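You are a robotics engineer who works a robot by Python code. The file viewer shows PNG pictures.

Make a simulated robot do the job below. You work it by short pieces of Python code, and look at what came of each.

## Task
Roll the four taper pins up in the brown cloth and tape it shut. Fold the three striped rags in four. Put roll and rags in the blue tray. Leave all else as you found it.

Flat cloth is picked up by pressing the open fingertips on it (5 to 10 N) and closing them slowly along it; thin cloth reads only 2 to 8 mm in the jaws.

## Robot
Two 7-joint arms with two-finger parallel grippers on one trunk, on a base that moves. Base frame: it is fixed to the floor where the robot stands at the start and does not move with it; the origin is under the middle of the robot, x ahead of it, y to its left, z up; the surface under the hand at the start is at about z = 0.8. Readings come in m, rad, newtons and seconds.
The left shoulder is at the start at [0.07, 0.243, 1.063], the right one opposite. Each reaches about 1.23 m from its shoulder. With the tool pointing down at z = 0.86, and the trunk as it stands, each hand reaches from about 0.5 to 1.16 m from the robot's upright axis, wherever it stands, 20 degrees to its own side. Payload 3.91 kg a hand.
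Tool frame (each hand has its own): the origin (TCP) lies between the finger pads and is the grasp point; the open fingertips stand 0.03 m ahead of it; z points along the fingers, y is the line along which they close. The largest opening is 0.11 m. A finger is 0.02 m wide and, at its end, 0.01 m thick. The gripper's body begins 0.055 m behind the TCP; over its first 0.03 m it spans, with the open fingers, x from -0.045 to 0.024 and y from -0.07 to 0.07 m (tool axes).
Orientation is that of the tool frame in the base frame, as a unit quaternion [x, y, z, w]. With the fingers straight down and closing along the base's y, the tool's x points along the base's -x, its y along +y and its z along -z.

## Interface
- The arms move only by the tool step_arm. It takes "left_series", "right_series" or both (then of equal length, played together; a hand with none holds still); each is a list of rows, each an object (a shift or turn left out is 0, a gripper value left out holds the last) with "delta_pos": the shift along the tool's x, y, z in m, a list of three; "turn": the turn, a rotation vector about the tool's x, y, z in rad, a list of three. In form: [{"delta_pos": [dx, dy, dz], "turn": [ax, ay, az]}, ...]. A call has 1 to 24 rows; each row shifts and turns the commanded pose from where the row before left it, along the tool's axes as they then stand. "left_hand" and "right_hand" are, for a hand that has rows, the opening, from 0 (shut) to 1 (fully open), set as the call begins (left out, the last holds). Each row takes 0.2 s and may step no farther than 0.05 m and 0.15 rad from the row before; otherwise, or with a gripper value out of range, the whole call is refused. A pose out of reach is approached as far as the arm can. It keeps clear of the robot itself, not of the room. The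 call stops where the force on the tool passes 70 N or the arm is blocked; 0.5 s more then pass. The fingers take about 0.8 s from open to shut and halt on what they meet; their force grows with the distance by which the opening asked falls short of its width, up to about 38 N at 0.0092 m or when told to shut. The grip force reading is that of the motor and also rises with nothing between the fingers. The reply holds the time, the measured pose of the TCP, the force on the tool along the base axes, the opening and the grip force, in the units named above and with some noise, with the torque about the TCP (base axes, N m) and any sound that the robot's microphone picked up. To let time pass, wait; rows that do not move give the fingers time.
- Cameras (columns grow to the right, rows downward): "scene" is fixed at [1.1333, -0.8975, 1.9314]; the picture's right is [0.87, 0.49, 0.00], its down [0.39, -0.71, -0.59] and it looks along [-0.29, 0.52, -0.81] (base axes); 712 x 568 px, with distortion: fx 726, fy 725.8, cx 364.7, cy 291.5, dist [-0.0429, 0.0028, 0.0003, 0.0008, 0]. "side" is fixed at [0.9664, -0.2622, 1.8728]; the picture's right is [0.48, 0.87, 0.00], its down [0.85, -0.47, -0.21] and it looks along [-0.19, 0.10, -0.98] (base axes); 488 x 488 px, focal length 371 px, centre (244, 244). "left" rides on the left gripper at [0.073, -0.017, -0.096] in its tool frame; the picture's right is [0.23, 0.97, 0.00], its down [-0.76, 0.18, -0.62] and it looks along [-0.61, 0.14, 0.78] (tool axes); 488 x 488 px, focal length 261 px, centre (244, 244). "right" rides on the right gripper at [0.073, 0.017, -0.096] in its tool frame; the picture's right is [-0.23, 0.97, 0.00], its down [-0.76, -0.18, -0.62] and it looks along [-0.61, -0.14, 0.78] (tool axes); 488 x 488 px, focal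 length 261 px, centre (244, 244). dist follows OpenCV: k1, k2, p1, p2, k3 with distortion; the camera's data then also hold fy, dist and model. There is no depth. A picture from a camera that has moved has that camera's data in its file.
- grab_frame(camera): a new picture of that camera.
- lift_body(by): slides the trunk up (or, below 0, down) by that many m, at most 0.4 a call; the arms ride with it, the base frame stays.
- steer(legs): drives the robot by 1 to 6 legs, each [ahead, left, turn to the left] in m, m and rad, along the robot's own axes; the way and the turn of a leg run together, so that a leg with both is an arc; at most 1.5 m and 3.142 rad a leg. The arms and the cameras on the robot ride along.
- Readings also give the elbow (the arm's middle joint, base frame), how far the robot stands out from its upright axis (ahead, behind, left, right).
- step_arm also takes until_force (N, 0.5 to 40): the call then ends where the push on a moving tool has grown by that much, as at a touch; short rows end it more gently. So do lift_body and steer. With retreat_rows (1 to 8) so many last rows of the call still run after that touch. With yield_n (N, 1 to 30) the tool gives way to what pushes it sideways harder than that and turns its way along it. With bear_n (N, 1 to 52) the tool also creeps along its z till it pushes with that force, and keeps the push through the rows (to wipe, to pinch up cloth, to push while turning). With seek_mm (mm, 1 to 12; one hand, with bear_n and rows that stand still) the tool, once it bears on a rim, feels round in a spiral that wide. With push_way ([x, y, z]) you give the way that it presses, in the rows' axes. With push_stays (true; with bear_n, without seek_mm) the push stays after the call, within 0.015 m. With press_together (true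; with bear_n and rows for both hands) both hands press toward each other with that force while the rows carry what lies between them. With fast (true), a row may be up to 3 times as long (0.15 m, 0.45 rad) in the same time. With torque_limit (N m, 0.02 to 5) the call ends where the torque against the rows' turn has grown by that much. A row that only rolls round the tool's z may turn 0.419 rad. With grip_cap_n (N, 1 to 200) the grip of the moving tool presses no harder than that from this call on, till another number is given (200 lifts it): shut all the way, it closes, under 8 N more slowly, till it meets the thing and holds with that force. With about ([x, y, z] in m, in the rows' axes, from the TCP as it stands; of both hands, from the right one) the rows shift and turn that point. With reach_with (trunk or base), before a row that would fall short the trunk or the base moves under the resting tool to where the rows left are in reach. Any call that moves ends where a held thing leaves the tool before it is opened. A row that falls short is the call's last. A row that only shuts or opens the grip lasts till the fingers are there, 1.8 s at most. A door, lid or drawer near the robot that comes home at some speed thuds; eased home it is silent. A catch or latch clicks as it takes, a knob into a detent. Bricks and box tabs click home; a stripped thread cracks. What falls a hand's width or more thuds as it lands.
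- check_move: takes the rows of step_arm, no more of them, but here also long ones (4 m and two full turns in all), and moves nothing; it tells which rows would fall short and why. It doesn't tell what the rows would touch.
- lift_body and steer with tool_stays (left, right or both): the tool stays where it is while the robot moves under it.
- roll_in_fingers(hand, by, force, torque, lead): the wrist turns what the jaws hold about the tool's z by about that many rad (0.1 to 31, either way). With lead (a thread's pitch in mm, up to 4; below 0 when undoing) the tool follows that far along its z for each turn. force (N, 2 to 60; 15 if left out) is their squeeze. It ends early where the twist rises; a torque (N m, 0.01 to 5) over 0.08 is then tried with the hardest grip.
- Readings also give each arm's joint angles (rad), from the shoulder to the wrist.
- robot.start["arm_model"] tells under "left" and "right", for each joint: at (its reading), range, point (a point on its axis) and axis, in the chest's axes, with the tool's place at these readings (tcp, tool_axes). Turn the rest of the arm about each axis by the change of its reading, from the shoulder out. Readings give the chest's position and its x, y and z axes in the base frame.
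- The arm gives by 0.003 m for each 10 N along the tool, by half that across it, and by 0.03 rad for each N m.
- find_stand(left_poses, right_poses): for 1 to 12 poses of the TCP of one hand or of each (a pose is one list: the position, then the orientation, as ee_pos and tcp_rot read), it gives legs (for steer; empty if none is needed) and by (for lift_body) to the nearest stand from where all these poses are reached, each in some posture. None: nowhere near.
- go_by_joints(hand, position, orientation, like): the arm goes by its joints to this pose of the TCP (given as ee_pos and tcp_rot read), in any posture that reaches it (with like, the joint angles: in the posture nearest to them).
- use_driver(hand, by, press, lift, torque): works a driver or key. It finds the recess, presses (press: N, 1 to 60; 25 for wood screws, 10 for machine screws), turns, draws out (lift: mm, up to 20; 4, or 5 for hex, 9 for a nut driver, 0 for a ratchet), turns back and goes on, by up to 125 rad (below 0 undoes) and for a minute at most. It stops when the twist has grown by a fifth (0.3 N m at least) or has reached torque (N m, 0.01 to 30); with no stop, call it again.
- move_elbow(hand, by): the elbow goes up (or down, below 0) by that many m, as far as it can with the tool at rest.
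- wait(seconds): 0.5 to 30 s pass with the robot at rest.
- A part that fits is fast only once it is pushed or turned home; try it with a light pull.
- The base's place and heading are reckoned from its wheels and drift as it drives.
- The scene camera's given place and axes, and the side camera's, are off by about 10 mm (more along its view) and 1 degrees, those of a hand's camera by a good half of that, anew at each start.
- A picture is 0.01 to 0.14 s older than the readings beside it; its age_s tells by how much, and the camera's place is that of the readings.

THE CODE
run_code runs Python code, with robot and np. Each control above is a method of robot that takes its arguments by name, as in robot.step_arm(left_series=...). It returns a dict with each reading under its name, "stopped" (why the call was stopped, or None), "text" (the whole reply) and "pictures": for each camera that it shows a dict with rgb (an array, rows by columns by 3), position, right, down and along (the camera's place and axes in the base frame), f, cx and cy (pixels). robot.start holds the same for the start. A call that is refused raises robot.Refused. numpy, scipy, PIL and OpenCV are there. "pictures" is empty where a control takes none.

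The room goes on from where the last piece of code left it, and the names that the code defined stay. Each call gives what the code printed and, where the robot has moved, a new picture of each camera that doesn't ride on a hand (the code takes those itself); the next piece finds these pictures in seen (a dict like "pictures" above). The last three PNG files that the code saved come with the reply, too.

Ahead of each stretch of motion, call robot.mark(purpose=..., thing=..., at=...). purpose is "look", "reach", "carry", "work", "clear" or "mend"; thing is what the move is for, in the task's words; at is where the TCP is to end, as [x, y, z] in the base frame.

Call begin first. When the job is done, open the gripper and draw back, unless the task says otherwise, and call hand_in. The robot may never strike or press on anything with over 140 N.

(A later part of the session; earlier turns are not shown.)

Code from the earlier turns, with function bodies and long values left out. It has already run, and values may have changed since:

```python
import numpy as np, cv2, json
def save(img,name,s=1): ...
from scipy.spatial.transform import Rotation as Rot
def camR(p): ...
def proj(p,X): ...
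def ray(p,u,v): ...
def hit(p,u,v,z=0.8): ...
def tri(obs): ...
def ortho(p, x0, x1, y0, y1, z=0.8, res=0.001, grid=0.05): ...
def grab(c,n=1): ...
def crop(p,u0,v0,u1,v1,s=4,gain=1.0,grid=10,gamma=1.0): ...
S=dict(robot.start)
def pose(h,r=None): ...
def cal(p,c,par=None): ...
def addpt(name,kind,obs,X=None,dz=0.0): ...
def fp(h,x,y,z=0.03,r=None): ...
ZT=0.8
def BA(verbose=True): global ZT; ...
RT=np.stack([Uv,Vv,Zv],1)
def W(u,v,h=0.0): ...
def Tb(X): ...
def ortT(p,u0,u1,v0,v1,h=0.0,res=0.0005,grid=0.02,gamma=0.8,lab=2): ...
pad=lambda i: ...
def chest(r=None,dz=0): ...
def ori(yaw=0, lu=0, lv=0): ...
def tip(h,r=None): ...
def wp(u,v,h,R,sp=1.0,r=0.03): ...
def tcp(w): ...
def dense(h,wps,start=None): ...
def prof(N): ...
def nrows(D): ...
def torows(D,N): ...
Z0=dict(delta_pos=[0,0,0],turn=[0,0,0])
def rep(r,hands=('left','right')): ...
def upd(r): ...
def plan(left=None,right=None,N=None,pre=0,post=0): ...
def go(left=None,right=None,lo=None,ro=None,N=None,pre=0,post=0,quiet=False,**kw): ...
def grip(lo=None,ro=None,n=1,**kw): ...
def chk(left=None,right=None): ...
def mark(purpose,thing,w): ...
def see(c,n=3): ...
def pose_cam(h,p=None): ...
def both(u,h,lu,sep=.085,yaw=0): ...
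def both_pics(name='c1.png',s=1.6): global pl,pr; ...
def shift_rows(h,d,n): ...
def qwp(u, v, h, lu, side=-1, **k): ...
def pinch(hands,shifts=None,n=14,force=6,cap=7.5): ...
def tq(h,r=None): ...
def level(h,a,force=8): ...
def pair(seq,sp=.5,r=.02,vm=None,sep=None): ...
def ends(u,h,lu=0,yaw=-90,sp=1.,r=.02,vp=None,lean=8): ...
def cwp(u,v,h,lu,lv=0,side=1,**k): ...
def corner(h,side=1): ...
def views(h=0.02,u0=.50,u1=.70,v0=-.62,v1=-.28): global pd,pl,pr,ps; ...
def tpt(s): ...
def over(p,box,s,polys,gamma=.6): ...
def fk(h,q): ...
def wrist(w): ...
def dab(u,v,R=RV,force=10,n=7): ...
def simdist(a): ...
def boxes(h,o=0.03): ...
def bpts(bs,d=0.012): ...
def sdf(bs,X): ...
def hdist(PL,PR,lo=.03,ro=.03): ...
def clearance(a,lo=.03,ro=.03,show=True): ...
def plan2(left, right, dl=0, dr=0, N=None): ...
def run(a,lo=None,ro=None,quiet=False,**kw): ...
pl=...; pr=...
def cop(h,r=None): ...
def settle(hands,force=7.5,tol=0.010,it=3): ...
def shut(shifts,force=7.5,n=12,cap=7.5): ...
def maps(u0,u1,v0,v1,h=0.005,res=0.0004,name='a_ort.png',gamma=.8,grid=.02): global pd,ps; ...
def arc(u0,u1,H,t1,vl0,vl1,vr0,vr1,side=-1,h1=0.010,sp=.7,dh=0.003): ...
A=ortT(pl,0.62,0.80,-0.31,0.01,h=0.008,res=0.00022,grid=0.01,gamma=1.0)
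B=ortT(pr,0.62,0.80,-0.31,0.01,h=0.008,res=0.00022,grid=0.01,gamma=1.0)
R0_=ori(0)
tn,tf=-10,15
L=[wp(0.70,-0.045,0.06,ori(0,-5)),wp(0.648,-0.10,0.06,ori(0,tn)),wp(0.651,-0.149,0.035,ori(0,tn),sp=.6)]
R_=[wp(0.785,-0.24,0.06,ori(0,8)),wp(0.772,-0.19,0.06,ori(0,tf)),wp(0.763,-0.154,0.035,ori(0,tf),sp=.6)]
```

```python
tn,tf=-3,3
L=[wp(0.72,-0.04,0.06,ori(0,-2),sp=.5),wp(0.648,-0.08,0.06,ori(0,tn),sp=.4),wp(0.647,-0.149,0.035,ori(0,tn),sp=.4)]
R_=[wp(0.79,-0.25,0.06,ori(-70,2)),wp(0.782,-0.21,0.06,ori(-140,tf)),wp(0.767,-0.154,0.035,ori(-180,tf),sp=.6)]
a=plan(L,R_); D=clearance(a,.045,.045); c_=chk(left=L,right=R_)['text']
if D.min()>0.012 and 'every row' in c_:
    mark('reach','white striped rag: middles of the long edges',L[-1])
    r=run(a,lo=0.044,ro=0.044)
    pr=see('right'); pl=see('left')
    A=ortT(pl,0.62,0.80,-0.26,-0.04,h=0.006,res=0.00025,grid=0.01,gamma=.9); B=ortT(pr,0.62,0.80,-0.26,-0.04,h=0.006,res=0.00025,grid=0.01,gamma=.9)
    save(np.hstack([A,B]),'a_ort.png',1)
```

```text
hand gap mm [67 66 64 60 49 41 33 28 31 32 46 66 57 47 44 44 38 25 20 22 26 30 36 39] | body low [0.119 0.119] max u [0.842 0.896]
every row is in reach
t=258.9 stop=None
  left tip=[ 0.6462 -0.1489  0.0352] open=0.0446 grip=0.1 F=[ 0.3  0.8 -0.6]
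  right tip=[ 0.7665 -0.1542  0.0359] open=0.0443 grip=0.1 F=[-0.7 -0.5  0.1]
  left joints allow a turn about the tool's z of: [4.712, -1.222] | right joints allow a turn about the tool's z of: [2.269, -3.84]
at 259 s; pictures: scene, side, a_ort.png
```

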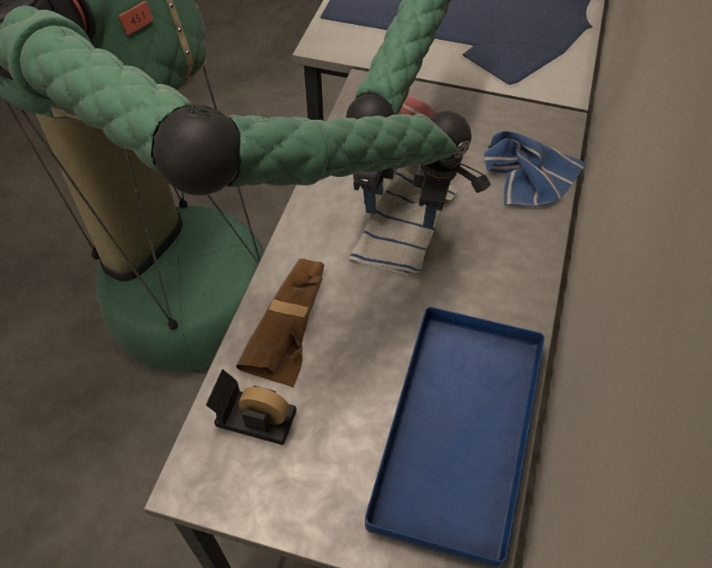

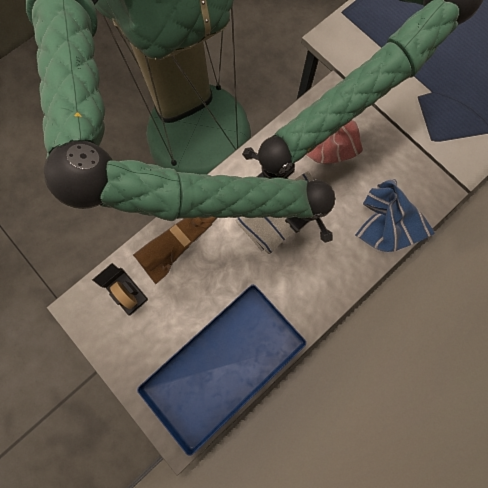

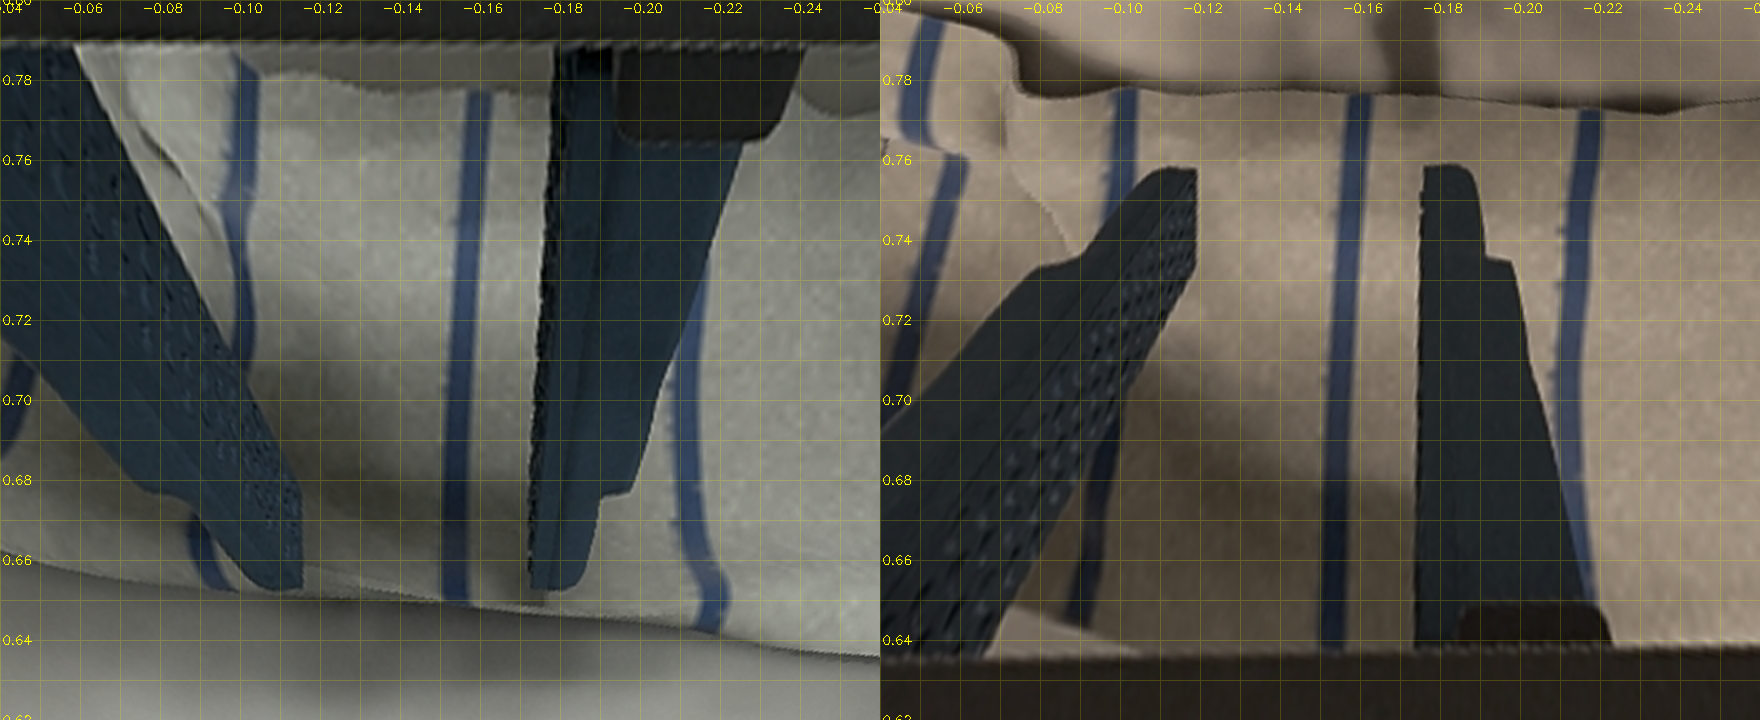

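```python
L=[wp(0.656,-0.149,0.018,ori(0,-2,0.2),sp=.4),wp(0.656,-0.149,0.0075,ori(0,-2,0.2),sp=.25)]
R_=[wp(0.762,-0.154,0.018,ori(-180,2),sp=.4),wp(0.762,-0.154,0.0075,ori(-180,2),sp=.25)]
clearance(plan(L,R_),.045,.045)
r=go(left=L,right=R_)
mark('work','white striped rag: pinch up the second fold line',L[-1])
ok=settle(['left','right'],tol=0.012)
if ok:
    shut({'left':[0,0,0],'right':[0,0,0]})
both_pics('a_hands.png')
maps(0.56,0.86,-0.34,0.04)
```

```text
hand gap mm [33 24 22 22] | body low [0.091 0.092] max u [0.698 0.877]
t=259.9 stop=None
  left tip=[ 0.6565 -0.1482  0.0077] open=0.0446 grip=0.0 F=[-0.3  0.3 -0.2]
  right tip=[ 0.7622 -0.154   0.0071] open=0.0443 grip=0.2 F=[-1.  -0.5  0.5]
  left joints allow a turn about the tool's z of: [4.538, -1.396] | right joints allow a turn about the tool's z of: [2.269, -3.84]
{'left': (np.float64(0.0116), np.float64(-0.0024), np.float64(8.0), np.float64(0.0051)), 'right': (np.float64(-0.0164), np.float64(0.0222), np.float64(8.0), np.float64(0.0058))}
{'left': (np.float64(0.0095), np.float64(-0.0025), np.float64(8.2), np.float64(0.0051)), 'right': (np.float64(-0.0041), np.float64(0.0237), np.float64(6.5), np.float64(0.0059))}
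t=267.1 stop=None
  left tip=[ 0.6571 -0.149   0.0052] open=0.0089 grip=6.7 F=[0.3 1.4 7.4]
  right tip=[ 0.7623 -0.1533  0.0059] open=0.0027 grip=8.6 F=[-2.2 -1.   7.7]
  left joints allow a turn about the tool's z of: [4.538, -1.396] | right joints allow a turn about the tool's z of: [2.269, -3.84]
at 267 s; pictures: scene, side, a_hands.png, a_ort.png
```

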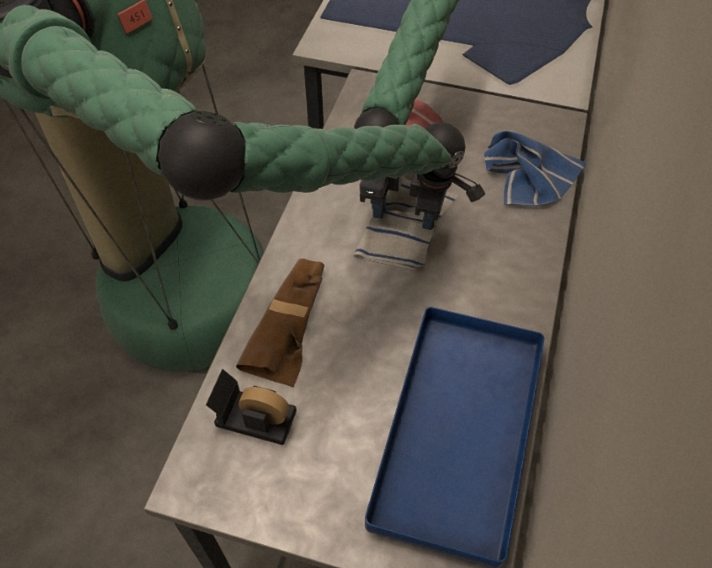

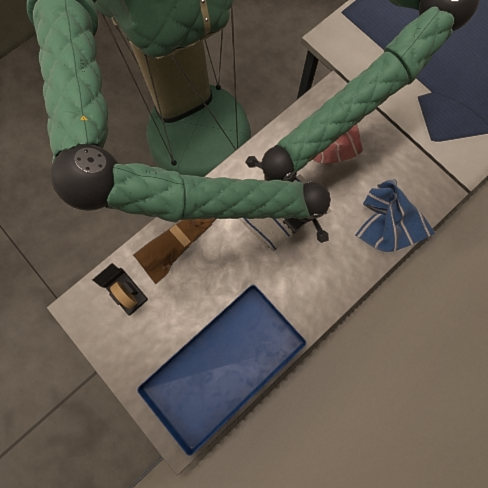

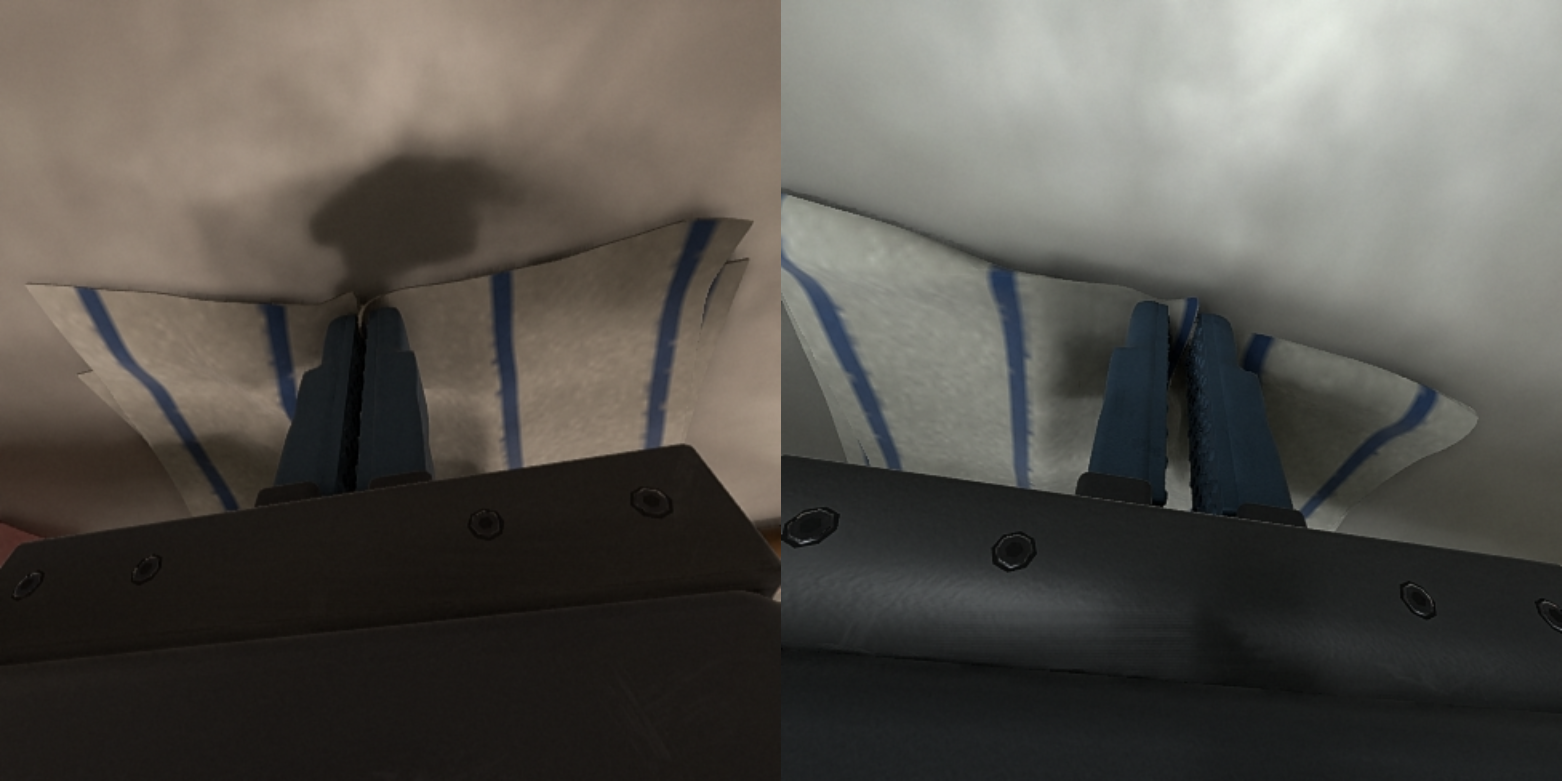

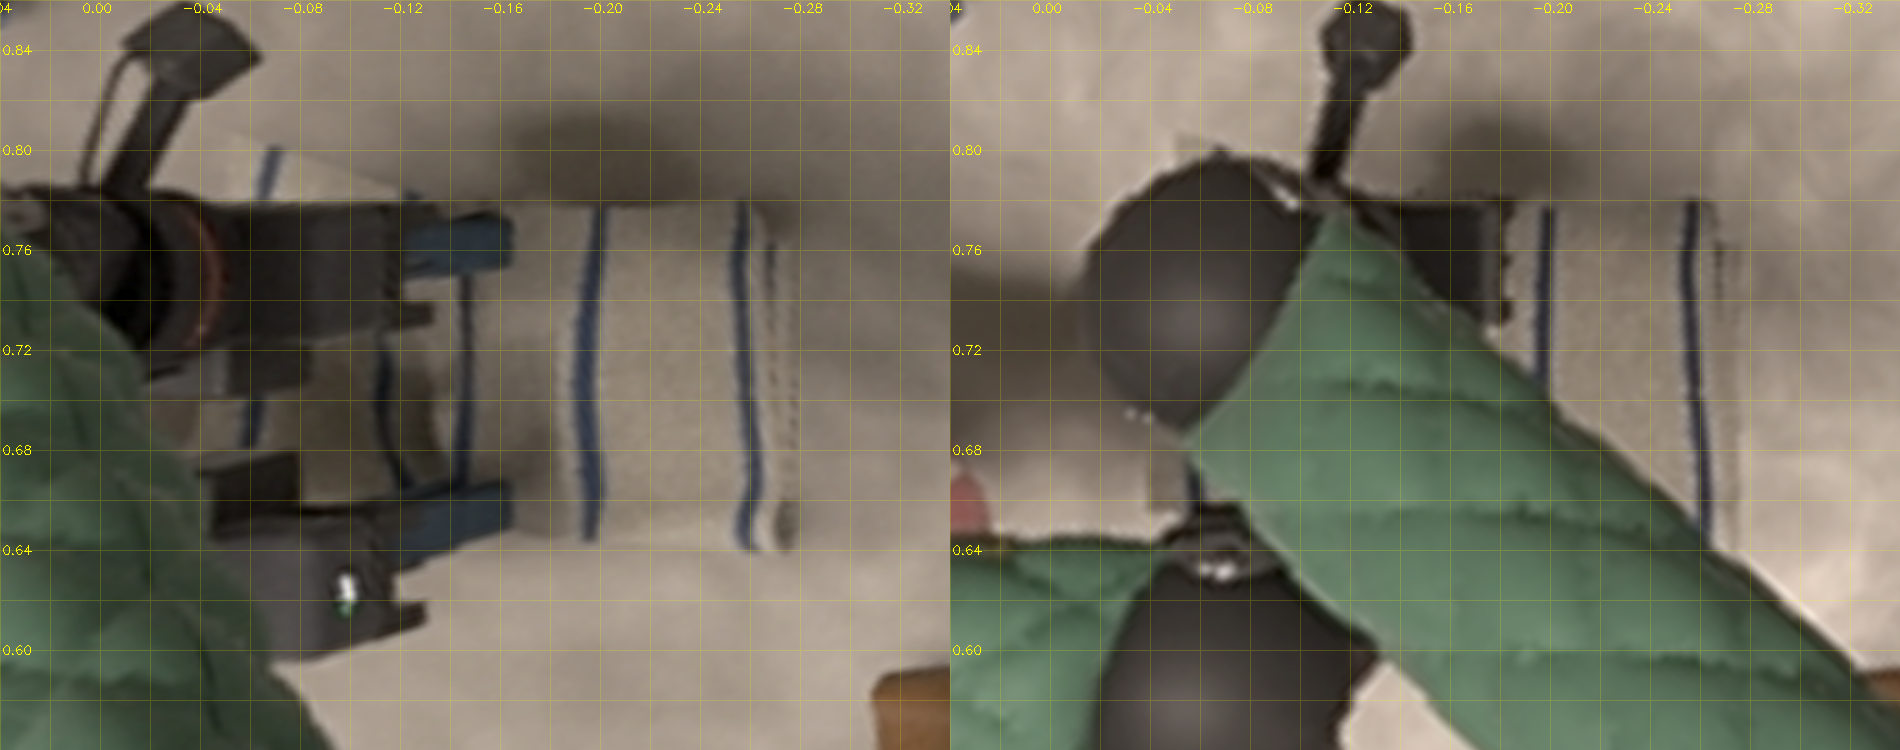

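```python
pr=see('right',5);pl=see('left',5)
save(np.hstack([crop(pr,185,160,275,250,s=10,gamma=.55),crop(pl,215,160,305,250,s=10,gamma=.55)]),'a_hands.png',1)
```

```text
at 267 s; pictures: a_hands.png
```

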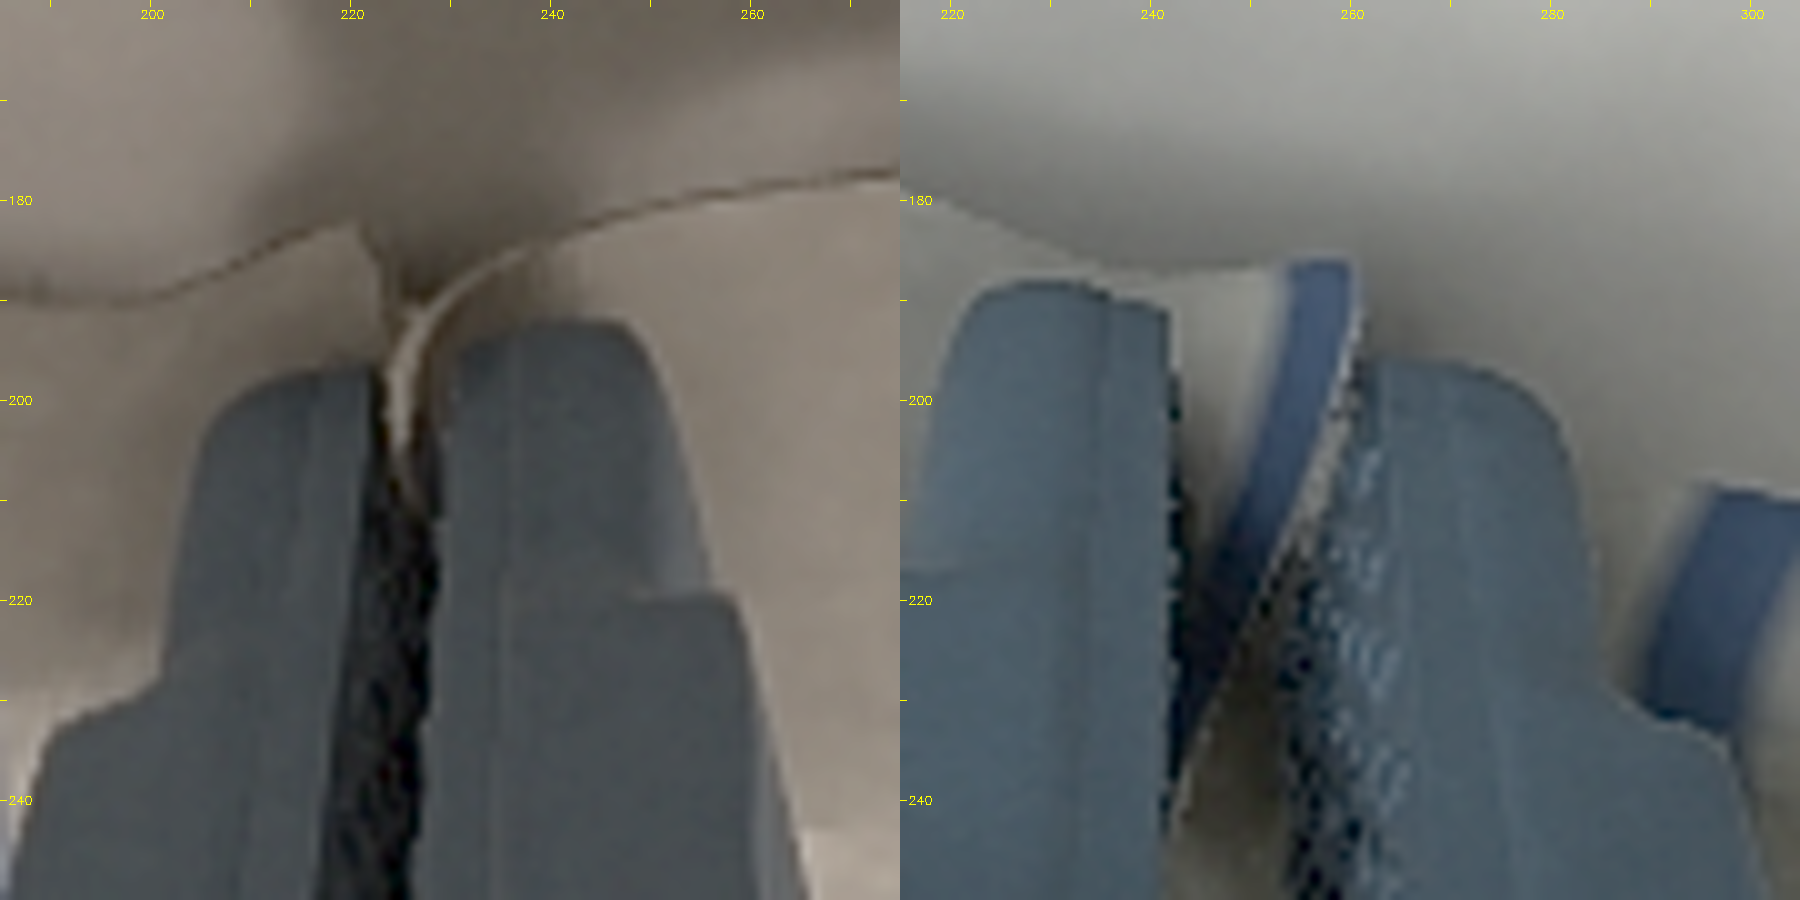

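```python
L=[wp(0.6565,-0.149,0.055,ori(0,-2),sp=.4)]
R_=[wp(0.7625,-0.153,0.055,ori(-180,2),sp=.4)]
mark('work','white striped rag: lift it by the fold line',L[-1])
r=go(left=L,right=R_,lo=0,ro=0,grip_cap_n=25,pre=2,post=1)
both_pics('a_hands.png')
ps=see('scene');pd=see('side')
save(crop(ps,330,160,490,290,s=7,gamma=.7),'a_scene.png',1)
```

```text
t=268.6 stop=None
  left tip=[ 0.6566 -0.1484  0.0521] open=0.0022 grip=19.8 F=[ 1.1  0.9 -0.8]
  right tip=[ 0.7621 -0.1535  0.0521] open=0.0024 grip=21.7 F=[-2.4 -0.3  0.4]
  left joints allow a turn about the tool's z of: [4.538, -1.222] | right joints allow a turn about the tool's z of: [2.269, -3.84]
at 269 s; pictures: scene, side, a_hands.png, a_scene.png
```

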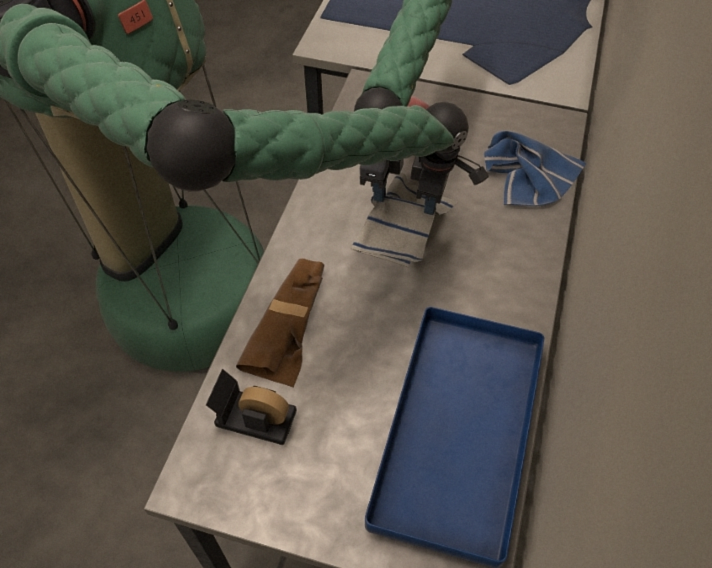

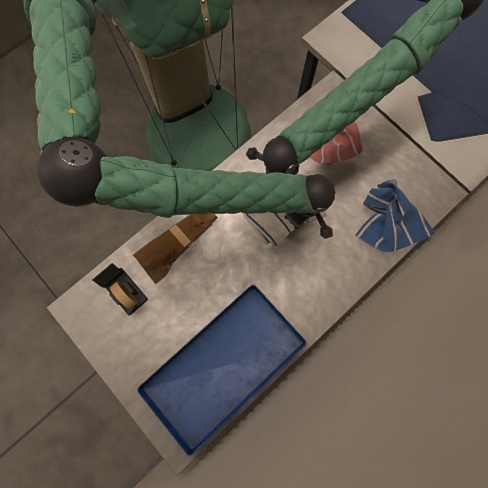

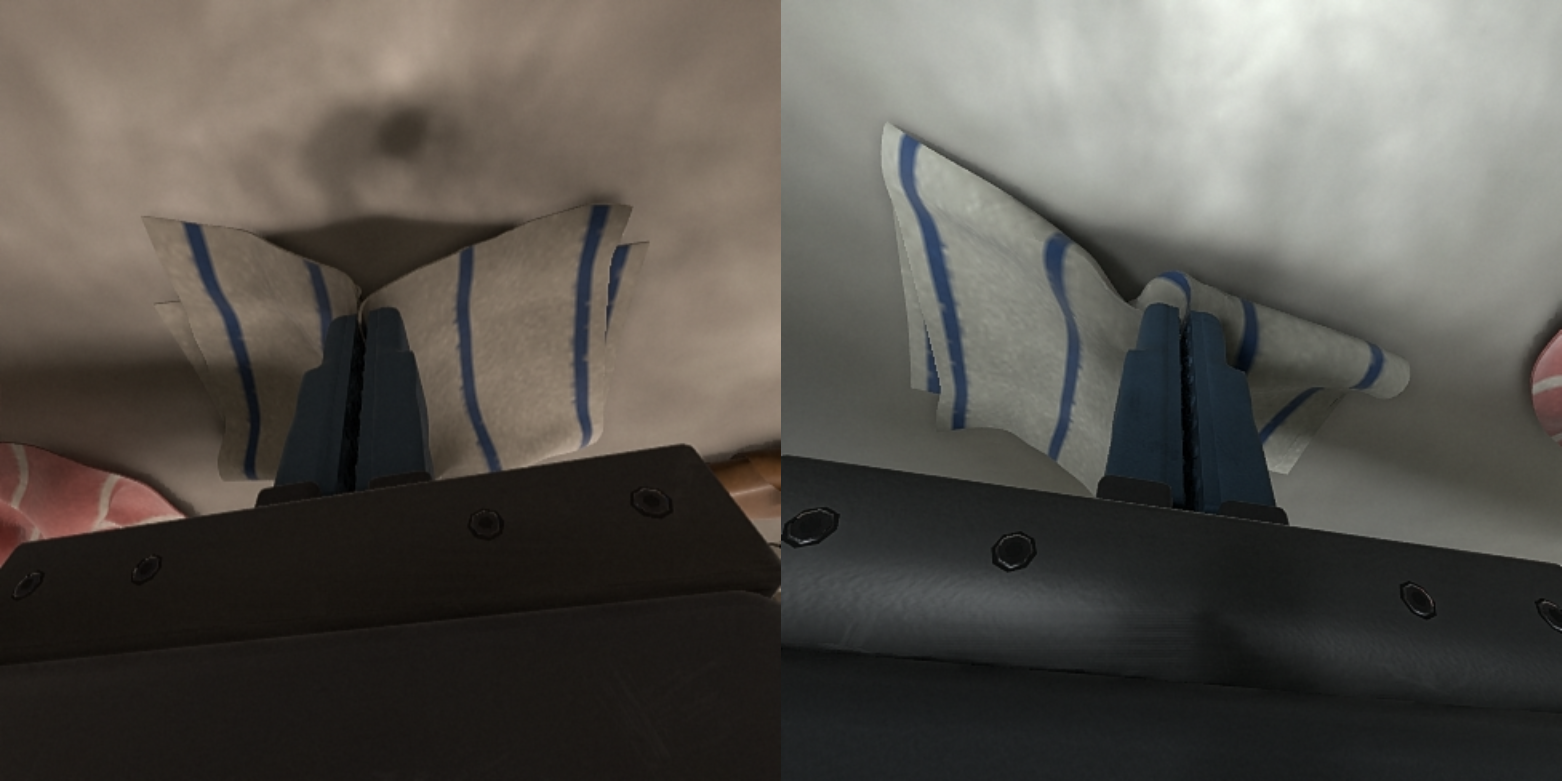

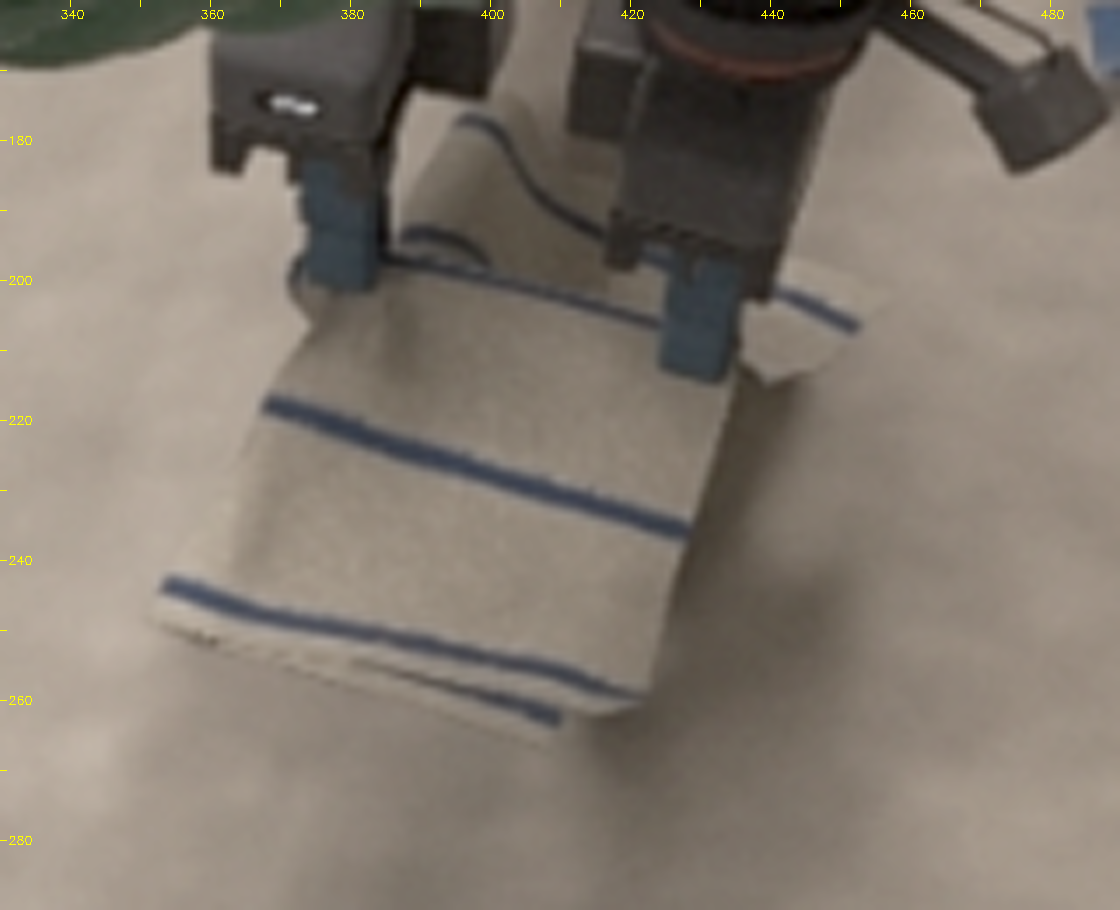

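```python
RTr=Rot.from_matrix(RT)
def duo(ws,ref=None,N=None,pre=0,post=0,hands=('left','right')):
    # rigid two-hand move. ws: dicts u,v,h (midpoint of fingertips), psi (turn about the vertical from now), lu, lv (lean added), ds (change of separation), sp, r
    st={h:pose(h) for h in hands}; tp={h:st[h][0]+st[h][1].apply([0,0,.03]) for h in hands}
    M=np.mean([tp[h] for h in hands],0); m=Tb(M)
    keys=['u','v','h','psi','lu','lv','ds']; cur=dict(u=m[0],v=m[1],h=m[2],psi=0,lu=0,lv=0,ds=0); Q=[[cur[k] for k in keys]]; sps=[1]; rs=[0]
    for w in ws:
        cur={**cur,**{k:w[k] for k in keys if k in w}}; Q.append([cur[k] for k in keys]); sps.append(w.get('sp',1)); rs.append(w.get('r',.03))
    Q=np.array(Q,float); n=len(Q); Ls=np.linalg.norm(np.diff(Q[:,:3],axis=0),axis=1)+1e-9
    ss=np.linspace(0,n-1,(n-1)*120+1); out=np.stack([np.interp(ss,np.arange(n),Q[:,k]) for k in range(7)],1)
    for i in range(1,n-1):
        a=min(rs[i]/Ls[i-1],.5); b=min(rs[i]/Ls[i],.5)
        if a<=0 or b<=0: continue
        A=Q[i]+(Q[i-1]-Q[i])*a; B=Q[i]+(Q[i+1]-Q[i])*b
        mk=(ss>=i-a)&(ss<=i+b); t=np.interp(ss[mk],[i-a,i,i+b],[0,.5,1])[:,None]; out[mk]=(1-t)**2*A+2*t*(1-t)*Q[i]+t**2*B
    G=RTr*Rot.from_euler('y',out[:,4:5],degrees=True)*Rot.from_euler('x',-out[:,5:6],degrees=True)*Rot.from_euler('z',out[:,3:4],degrees=True)*RTr.inv()
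    C=np.array([W(*x[:3]) for x in out]); sp=np.array([sps[min(int(s)+1,n-1)] for s in ss[:-1]]); D={}; cs=[]
    for h in hands:
        d=tp[h]-M; nd=np.linalg.norm(d); dd=d[None]*(1+out[:,6:7]/2/max(nd,1e-6))
        Rs=G*st[h][1]; T=C+G.apply(dd)-Rs.apply([0,0,.03]); D[h]=(T,Rs)
        cs.append(np.maximum(np.linalg.norm(np.diff(T,axis=0),axis=1)/(0.046*sp),(Rs[:-1].inv()*Rs[1:]).magnitude()/0.142))
    c=np.r_[0,np.cumsum(np.max(cs,0)+1e-7)]; N=max(N or 0,max(2,int(np.ceil(c[-1]+1))))
    return {h+'_series':[Z0]*pre+torows((*D[h],c),N)+[Z0]*post for h in hands}
def chka(a):
    # check a long plan by merging rows in pairs
    n=len(next(iter(a.values()))); k=int(np.ceil(n/24)); b={}
    for s,rows in a.items():
        o=[]
        for i in range(0,n,k):
            P=np.zeros(3); R=Rot.identity()
            for row in rows[i:i+k]: P=P+R.apply(row['delta_pos']); R=R*Rot.from_rotvec(row['turn'])
            o.append(dict(delta_pos=P.tolist(),turn=R.as_rotvec().tolist()))
        b[s]=o
    t=robot.check_move(**b)['text']; print(n,'rows:',t); return 'every row' in t
ws=[dict(u=0.715,v=-0.155,h=0.15,psi=-8,sp=.7,r=.04),dict(u=0.85,v=-0.24,h=0.175,psi=-70,lu=-6,sp=.7),dict(u=0.935,v=-0.27,h=0.15,psi=-90,lu=-14,sp=.5)]
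a=duo(ws,post=2); clearance(a,0.003,0.003); ok=chka(a)
if ok:
    mark('work','white striped rag: second fold',wp(0.935,-0.27,0.15,ori(-90)))
    r=run(a)
    both_pics('a_hands.png'); ps=see('scene');pd=see('side')
    save(crop(ps,400,150,580,330,s=6,gamma=.7),'a_scene.png',1)
```

```text
hand gap mm [21 21 21 21 21 21 21 21 21 21 21 21 21 21 21 21 21 21] | body low [0.153 0.153] max u [0.985 0.98 ]
18 rows: every row is in reach
t=273.0 stop=None
  left tip=[ 0.937  -0.2175  0.1503] open=0.0022 grip=20.0 F=[-0.2  0.2 -0.5]
  right tip=[ 0.933  -0.3228  0.149 ] open=0.0024 grip=22.5 F=[-0.9  0.1 -0.1]
  left joints allow a turn about the tool's z of: [2.618, -2.618] | right joints allow a turn about the tool's z of: [1.047, -3.316]
at 274 s; pictures: scene, side, a_hands.png, a_scene.png
```

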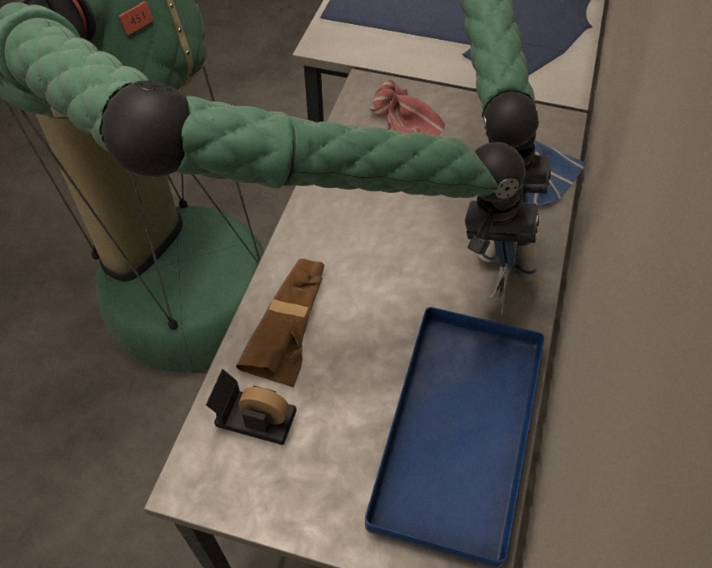

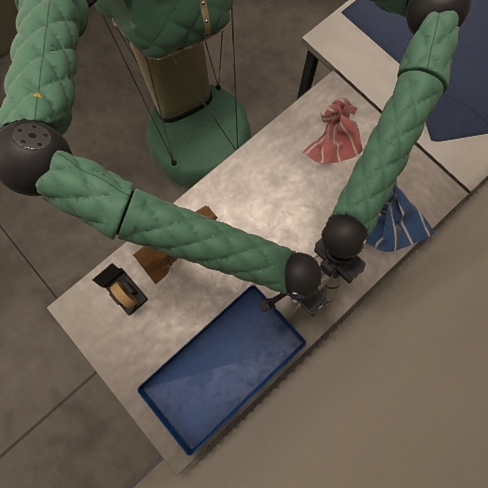

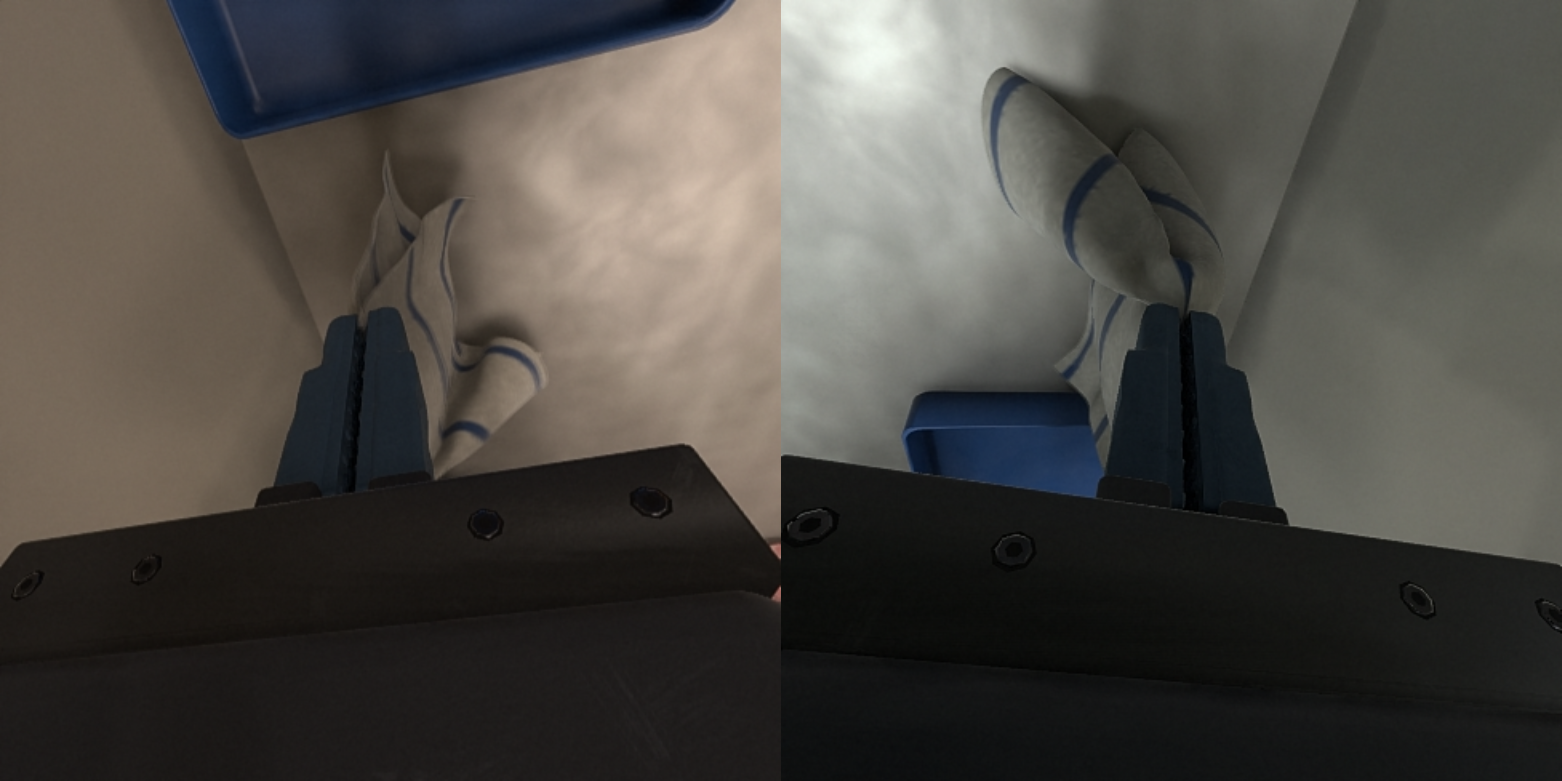

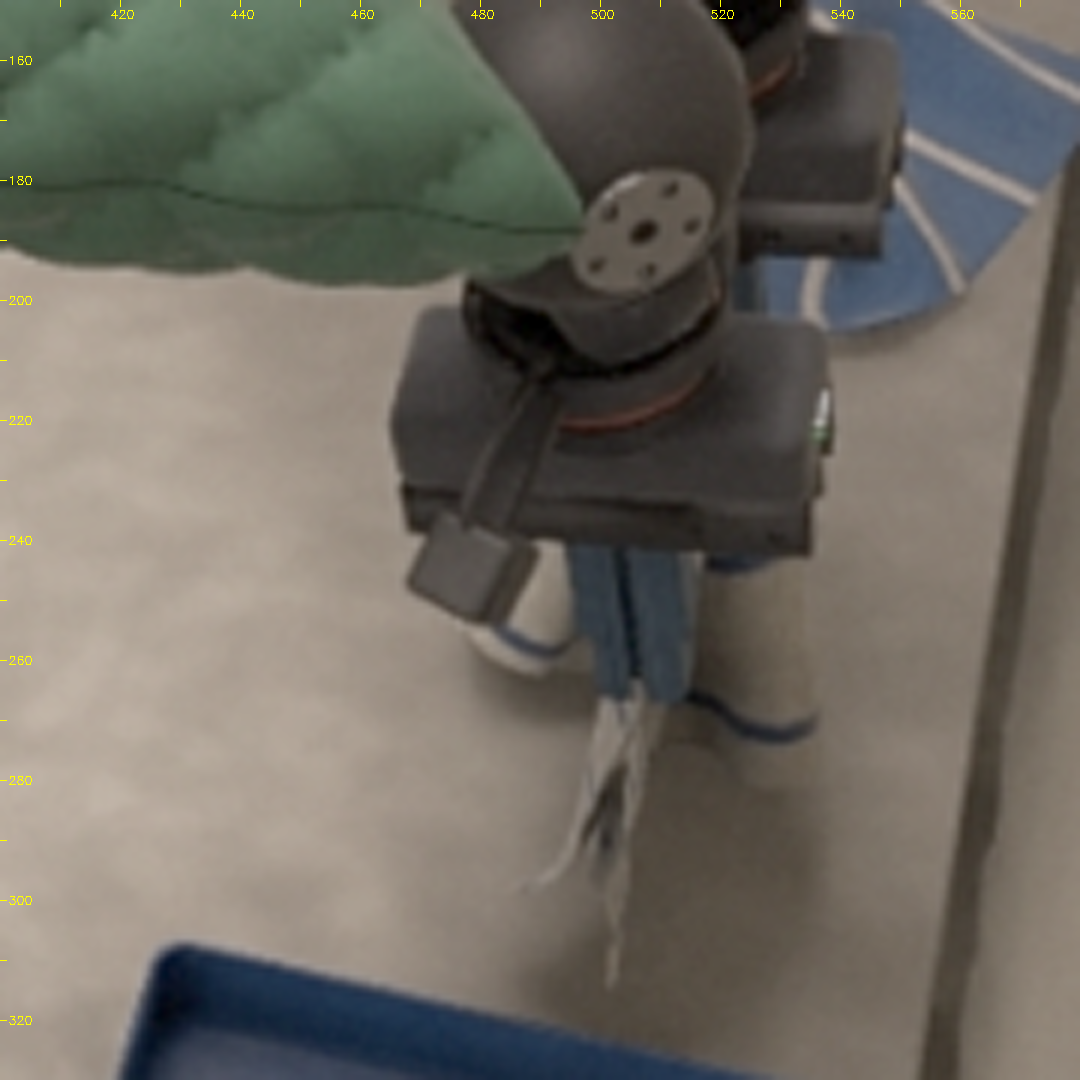

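```python
pr=see('right',5);pl=see('left',5);ps=see('scene',6)
save(np.hstack([crop(pr,200,80,360,310,s=5,gamma=.55),crop(pl,110,30,300,290,s=1150/260,gamma=.5)[:1150]]),'a_hands.png',1)
save(crop(ps,465,235,545,325,s=12,gamma=.8),'a_scene.png',1)
```

```text
at 274 s; pictures: a_hands.png, a_scene.png
```

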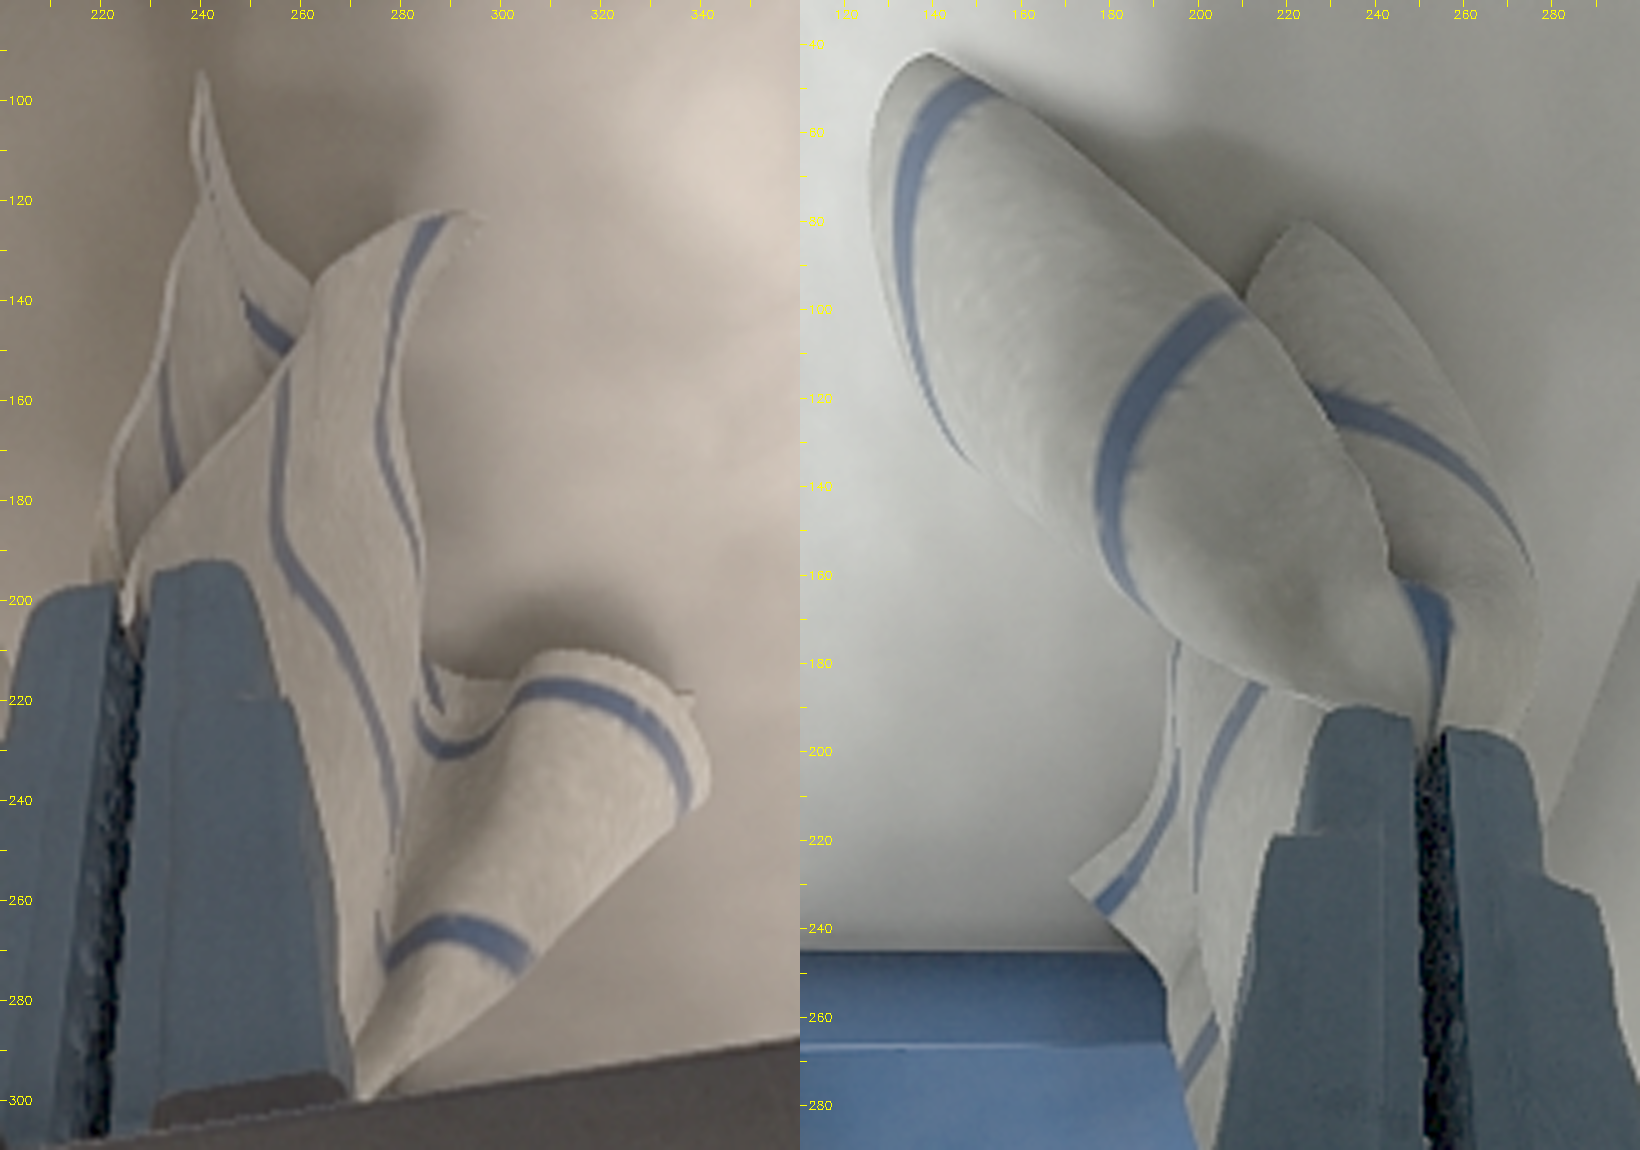

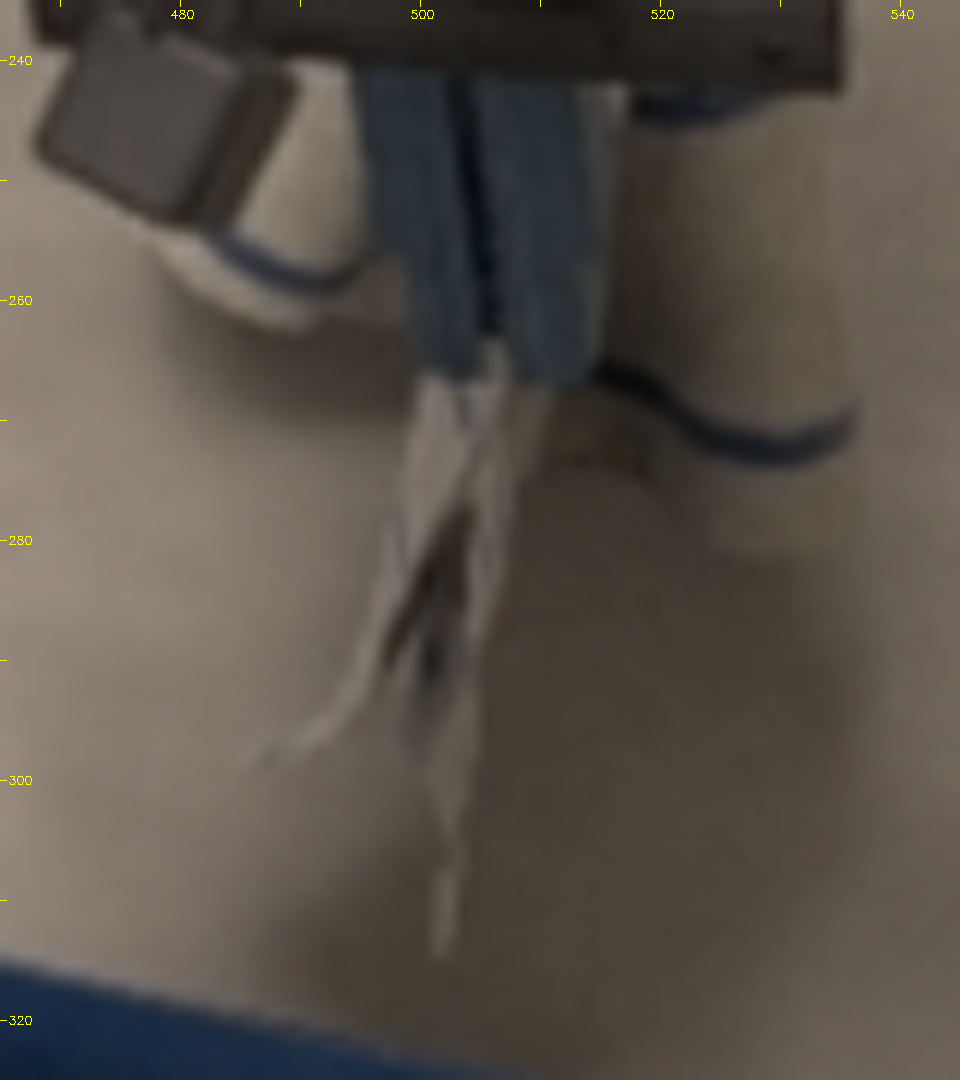

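```python
def synth(h,w):
    p0=pr if h=='right' else pl; P,R=pose(h); R2=w['R']; P2=tcp(w); G=R2*R.inv()
    p=dict(p0); p['position']=P2+G.apply(np.array(p0['position'])-P)
    for k in('right','down','along'): p[k]=G.apply(p0[k])
    return p
p=synth('right',wp(0.7623,-0.1533,0.0059,ori(-180,2)))
for n,px in [('bottom left',(78,373)),('top left',(26,284)),('top right',(752,220)),('bottom right',(748,259))]:
    print(n,Tb(hit(p,px[0]/1.6,px[1]/1.6,ZT+0.005)).round(4))
p=synth('right',wp(0.7621,-0.1535,0.0521,ori(-180,2)))
for n,px in [('bottom left',(155,305)),('top left',(142,216)),('top right',(631,206)),('bottom right',(648,242))]:
    print(n,Tb(hit(p,px[0]/1.6,px[1]/1.6,ZT+0.005)).round(4))
for n,a,b in [('A1',(240,94),(501.7,314.5)),('A2',(297,123),(486,299))]:
    print(n,tri([(pr,*a),(ps,*b)]))
```

```text
bottom left [ 0.7707 -0.0435  0.005 ]
top left [ 0.8052 -0.0527  0.005 ]
top right [ 0.7724 -0.2711  0.005 ]
bottom right [ 0.7597 -0.2737  0.005 ]
bottom left [ 0.7705 -0.0543  0.005 ]
top left [ 0.8062 -0.0721  0.005 ]
top right [ 0.765  -0.2586  0.005 ]
bottom right [ 0.7482 -0.2674  0.005 ]
A1 (array([ 1.00208286, -0.13462942,  0.83608929]), array([0.00018873, 0.00018873]))
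A2 (array([ 0.95848743, -0.11025226,  0.82427437]), array([0.00297767, 0.00297767]))
at 274 s; pictures: none, as the robot has not moved
```

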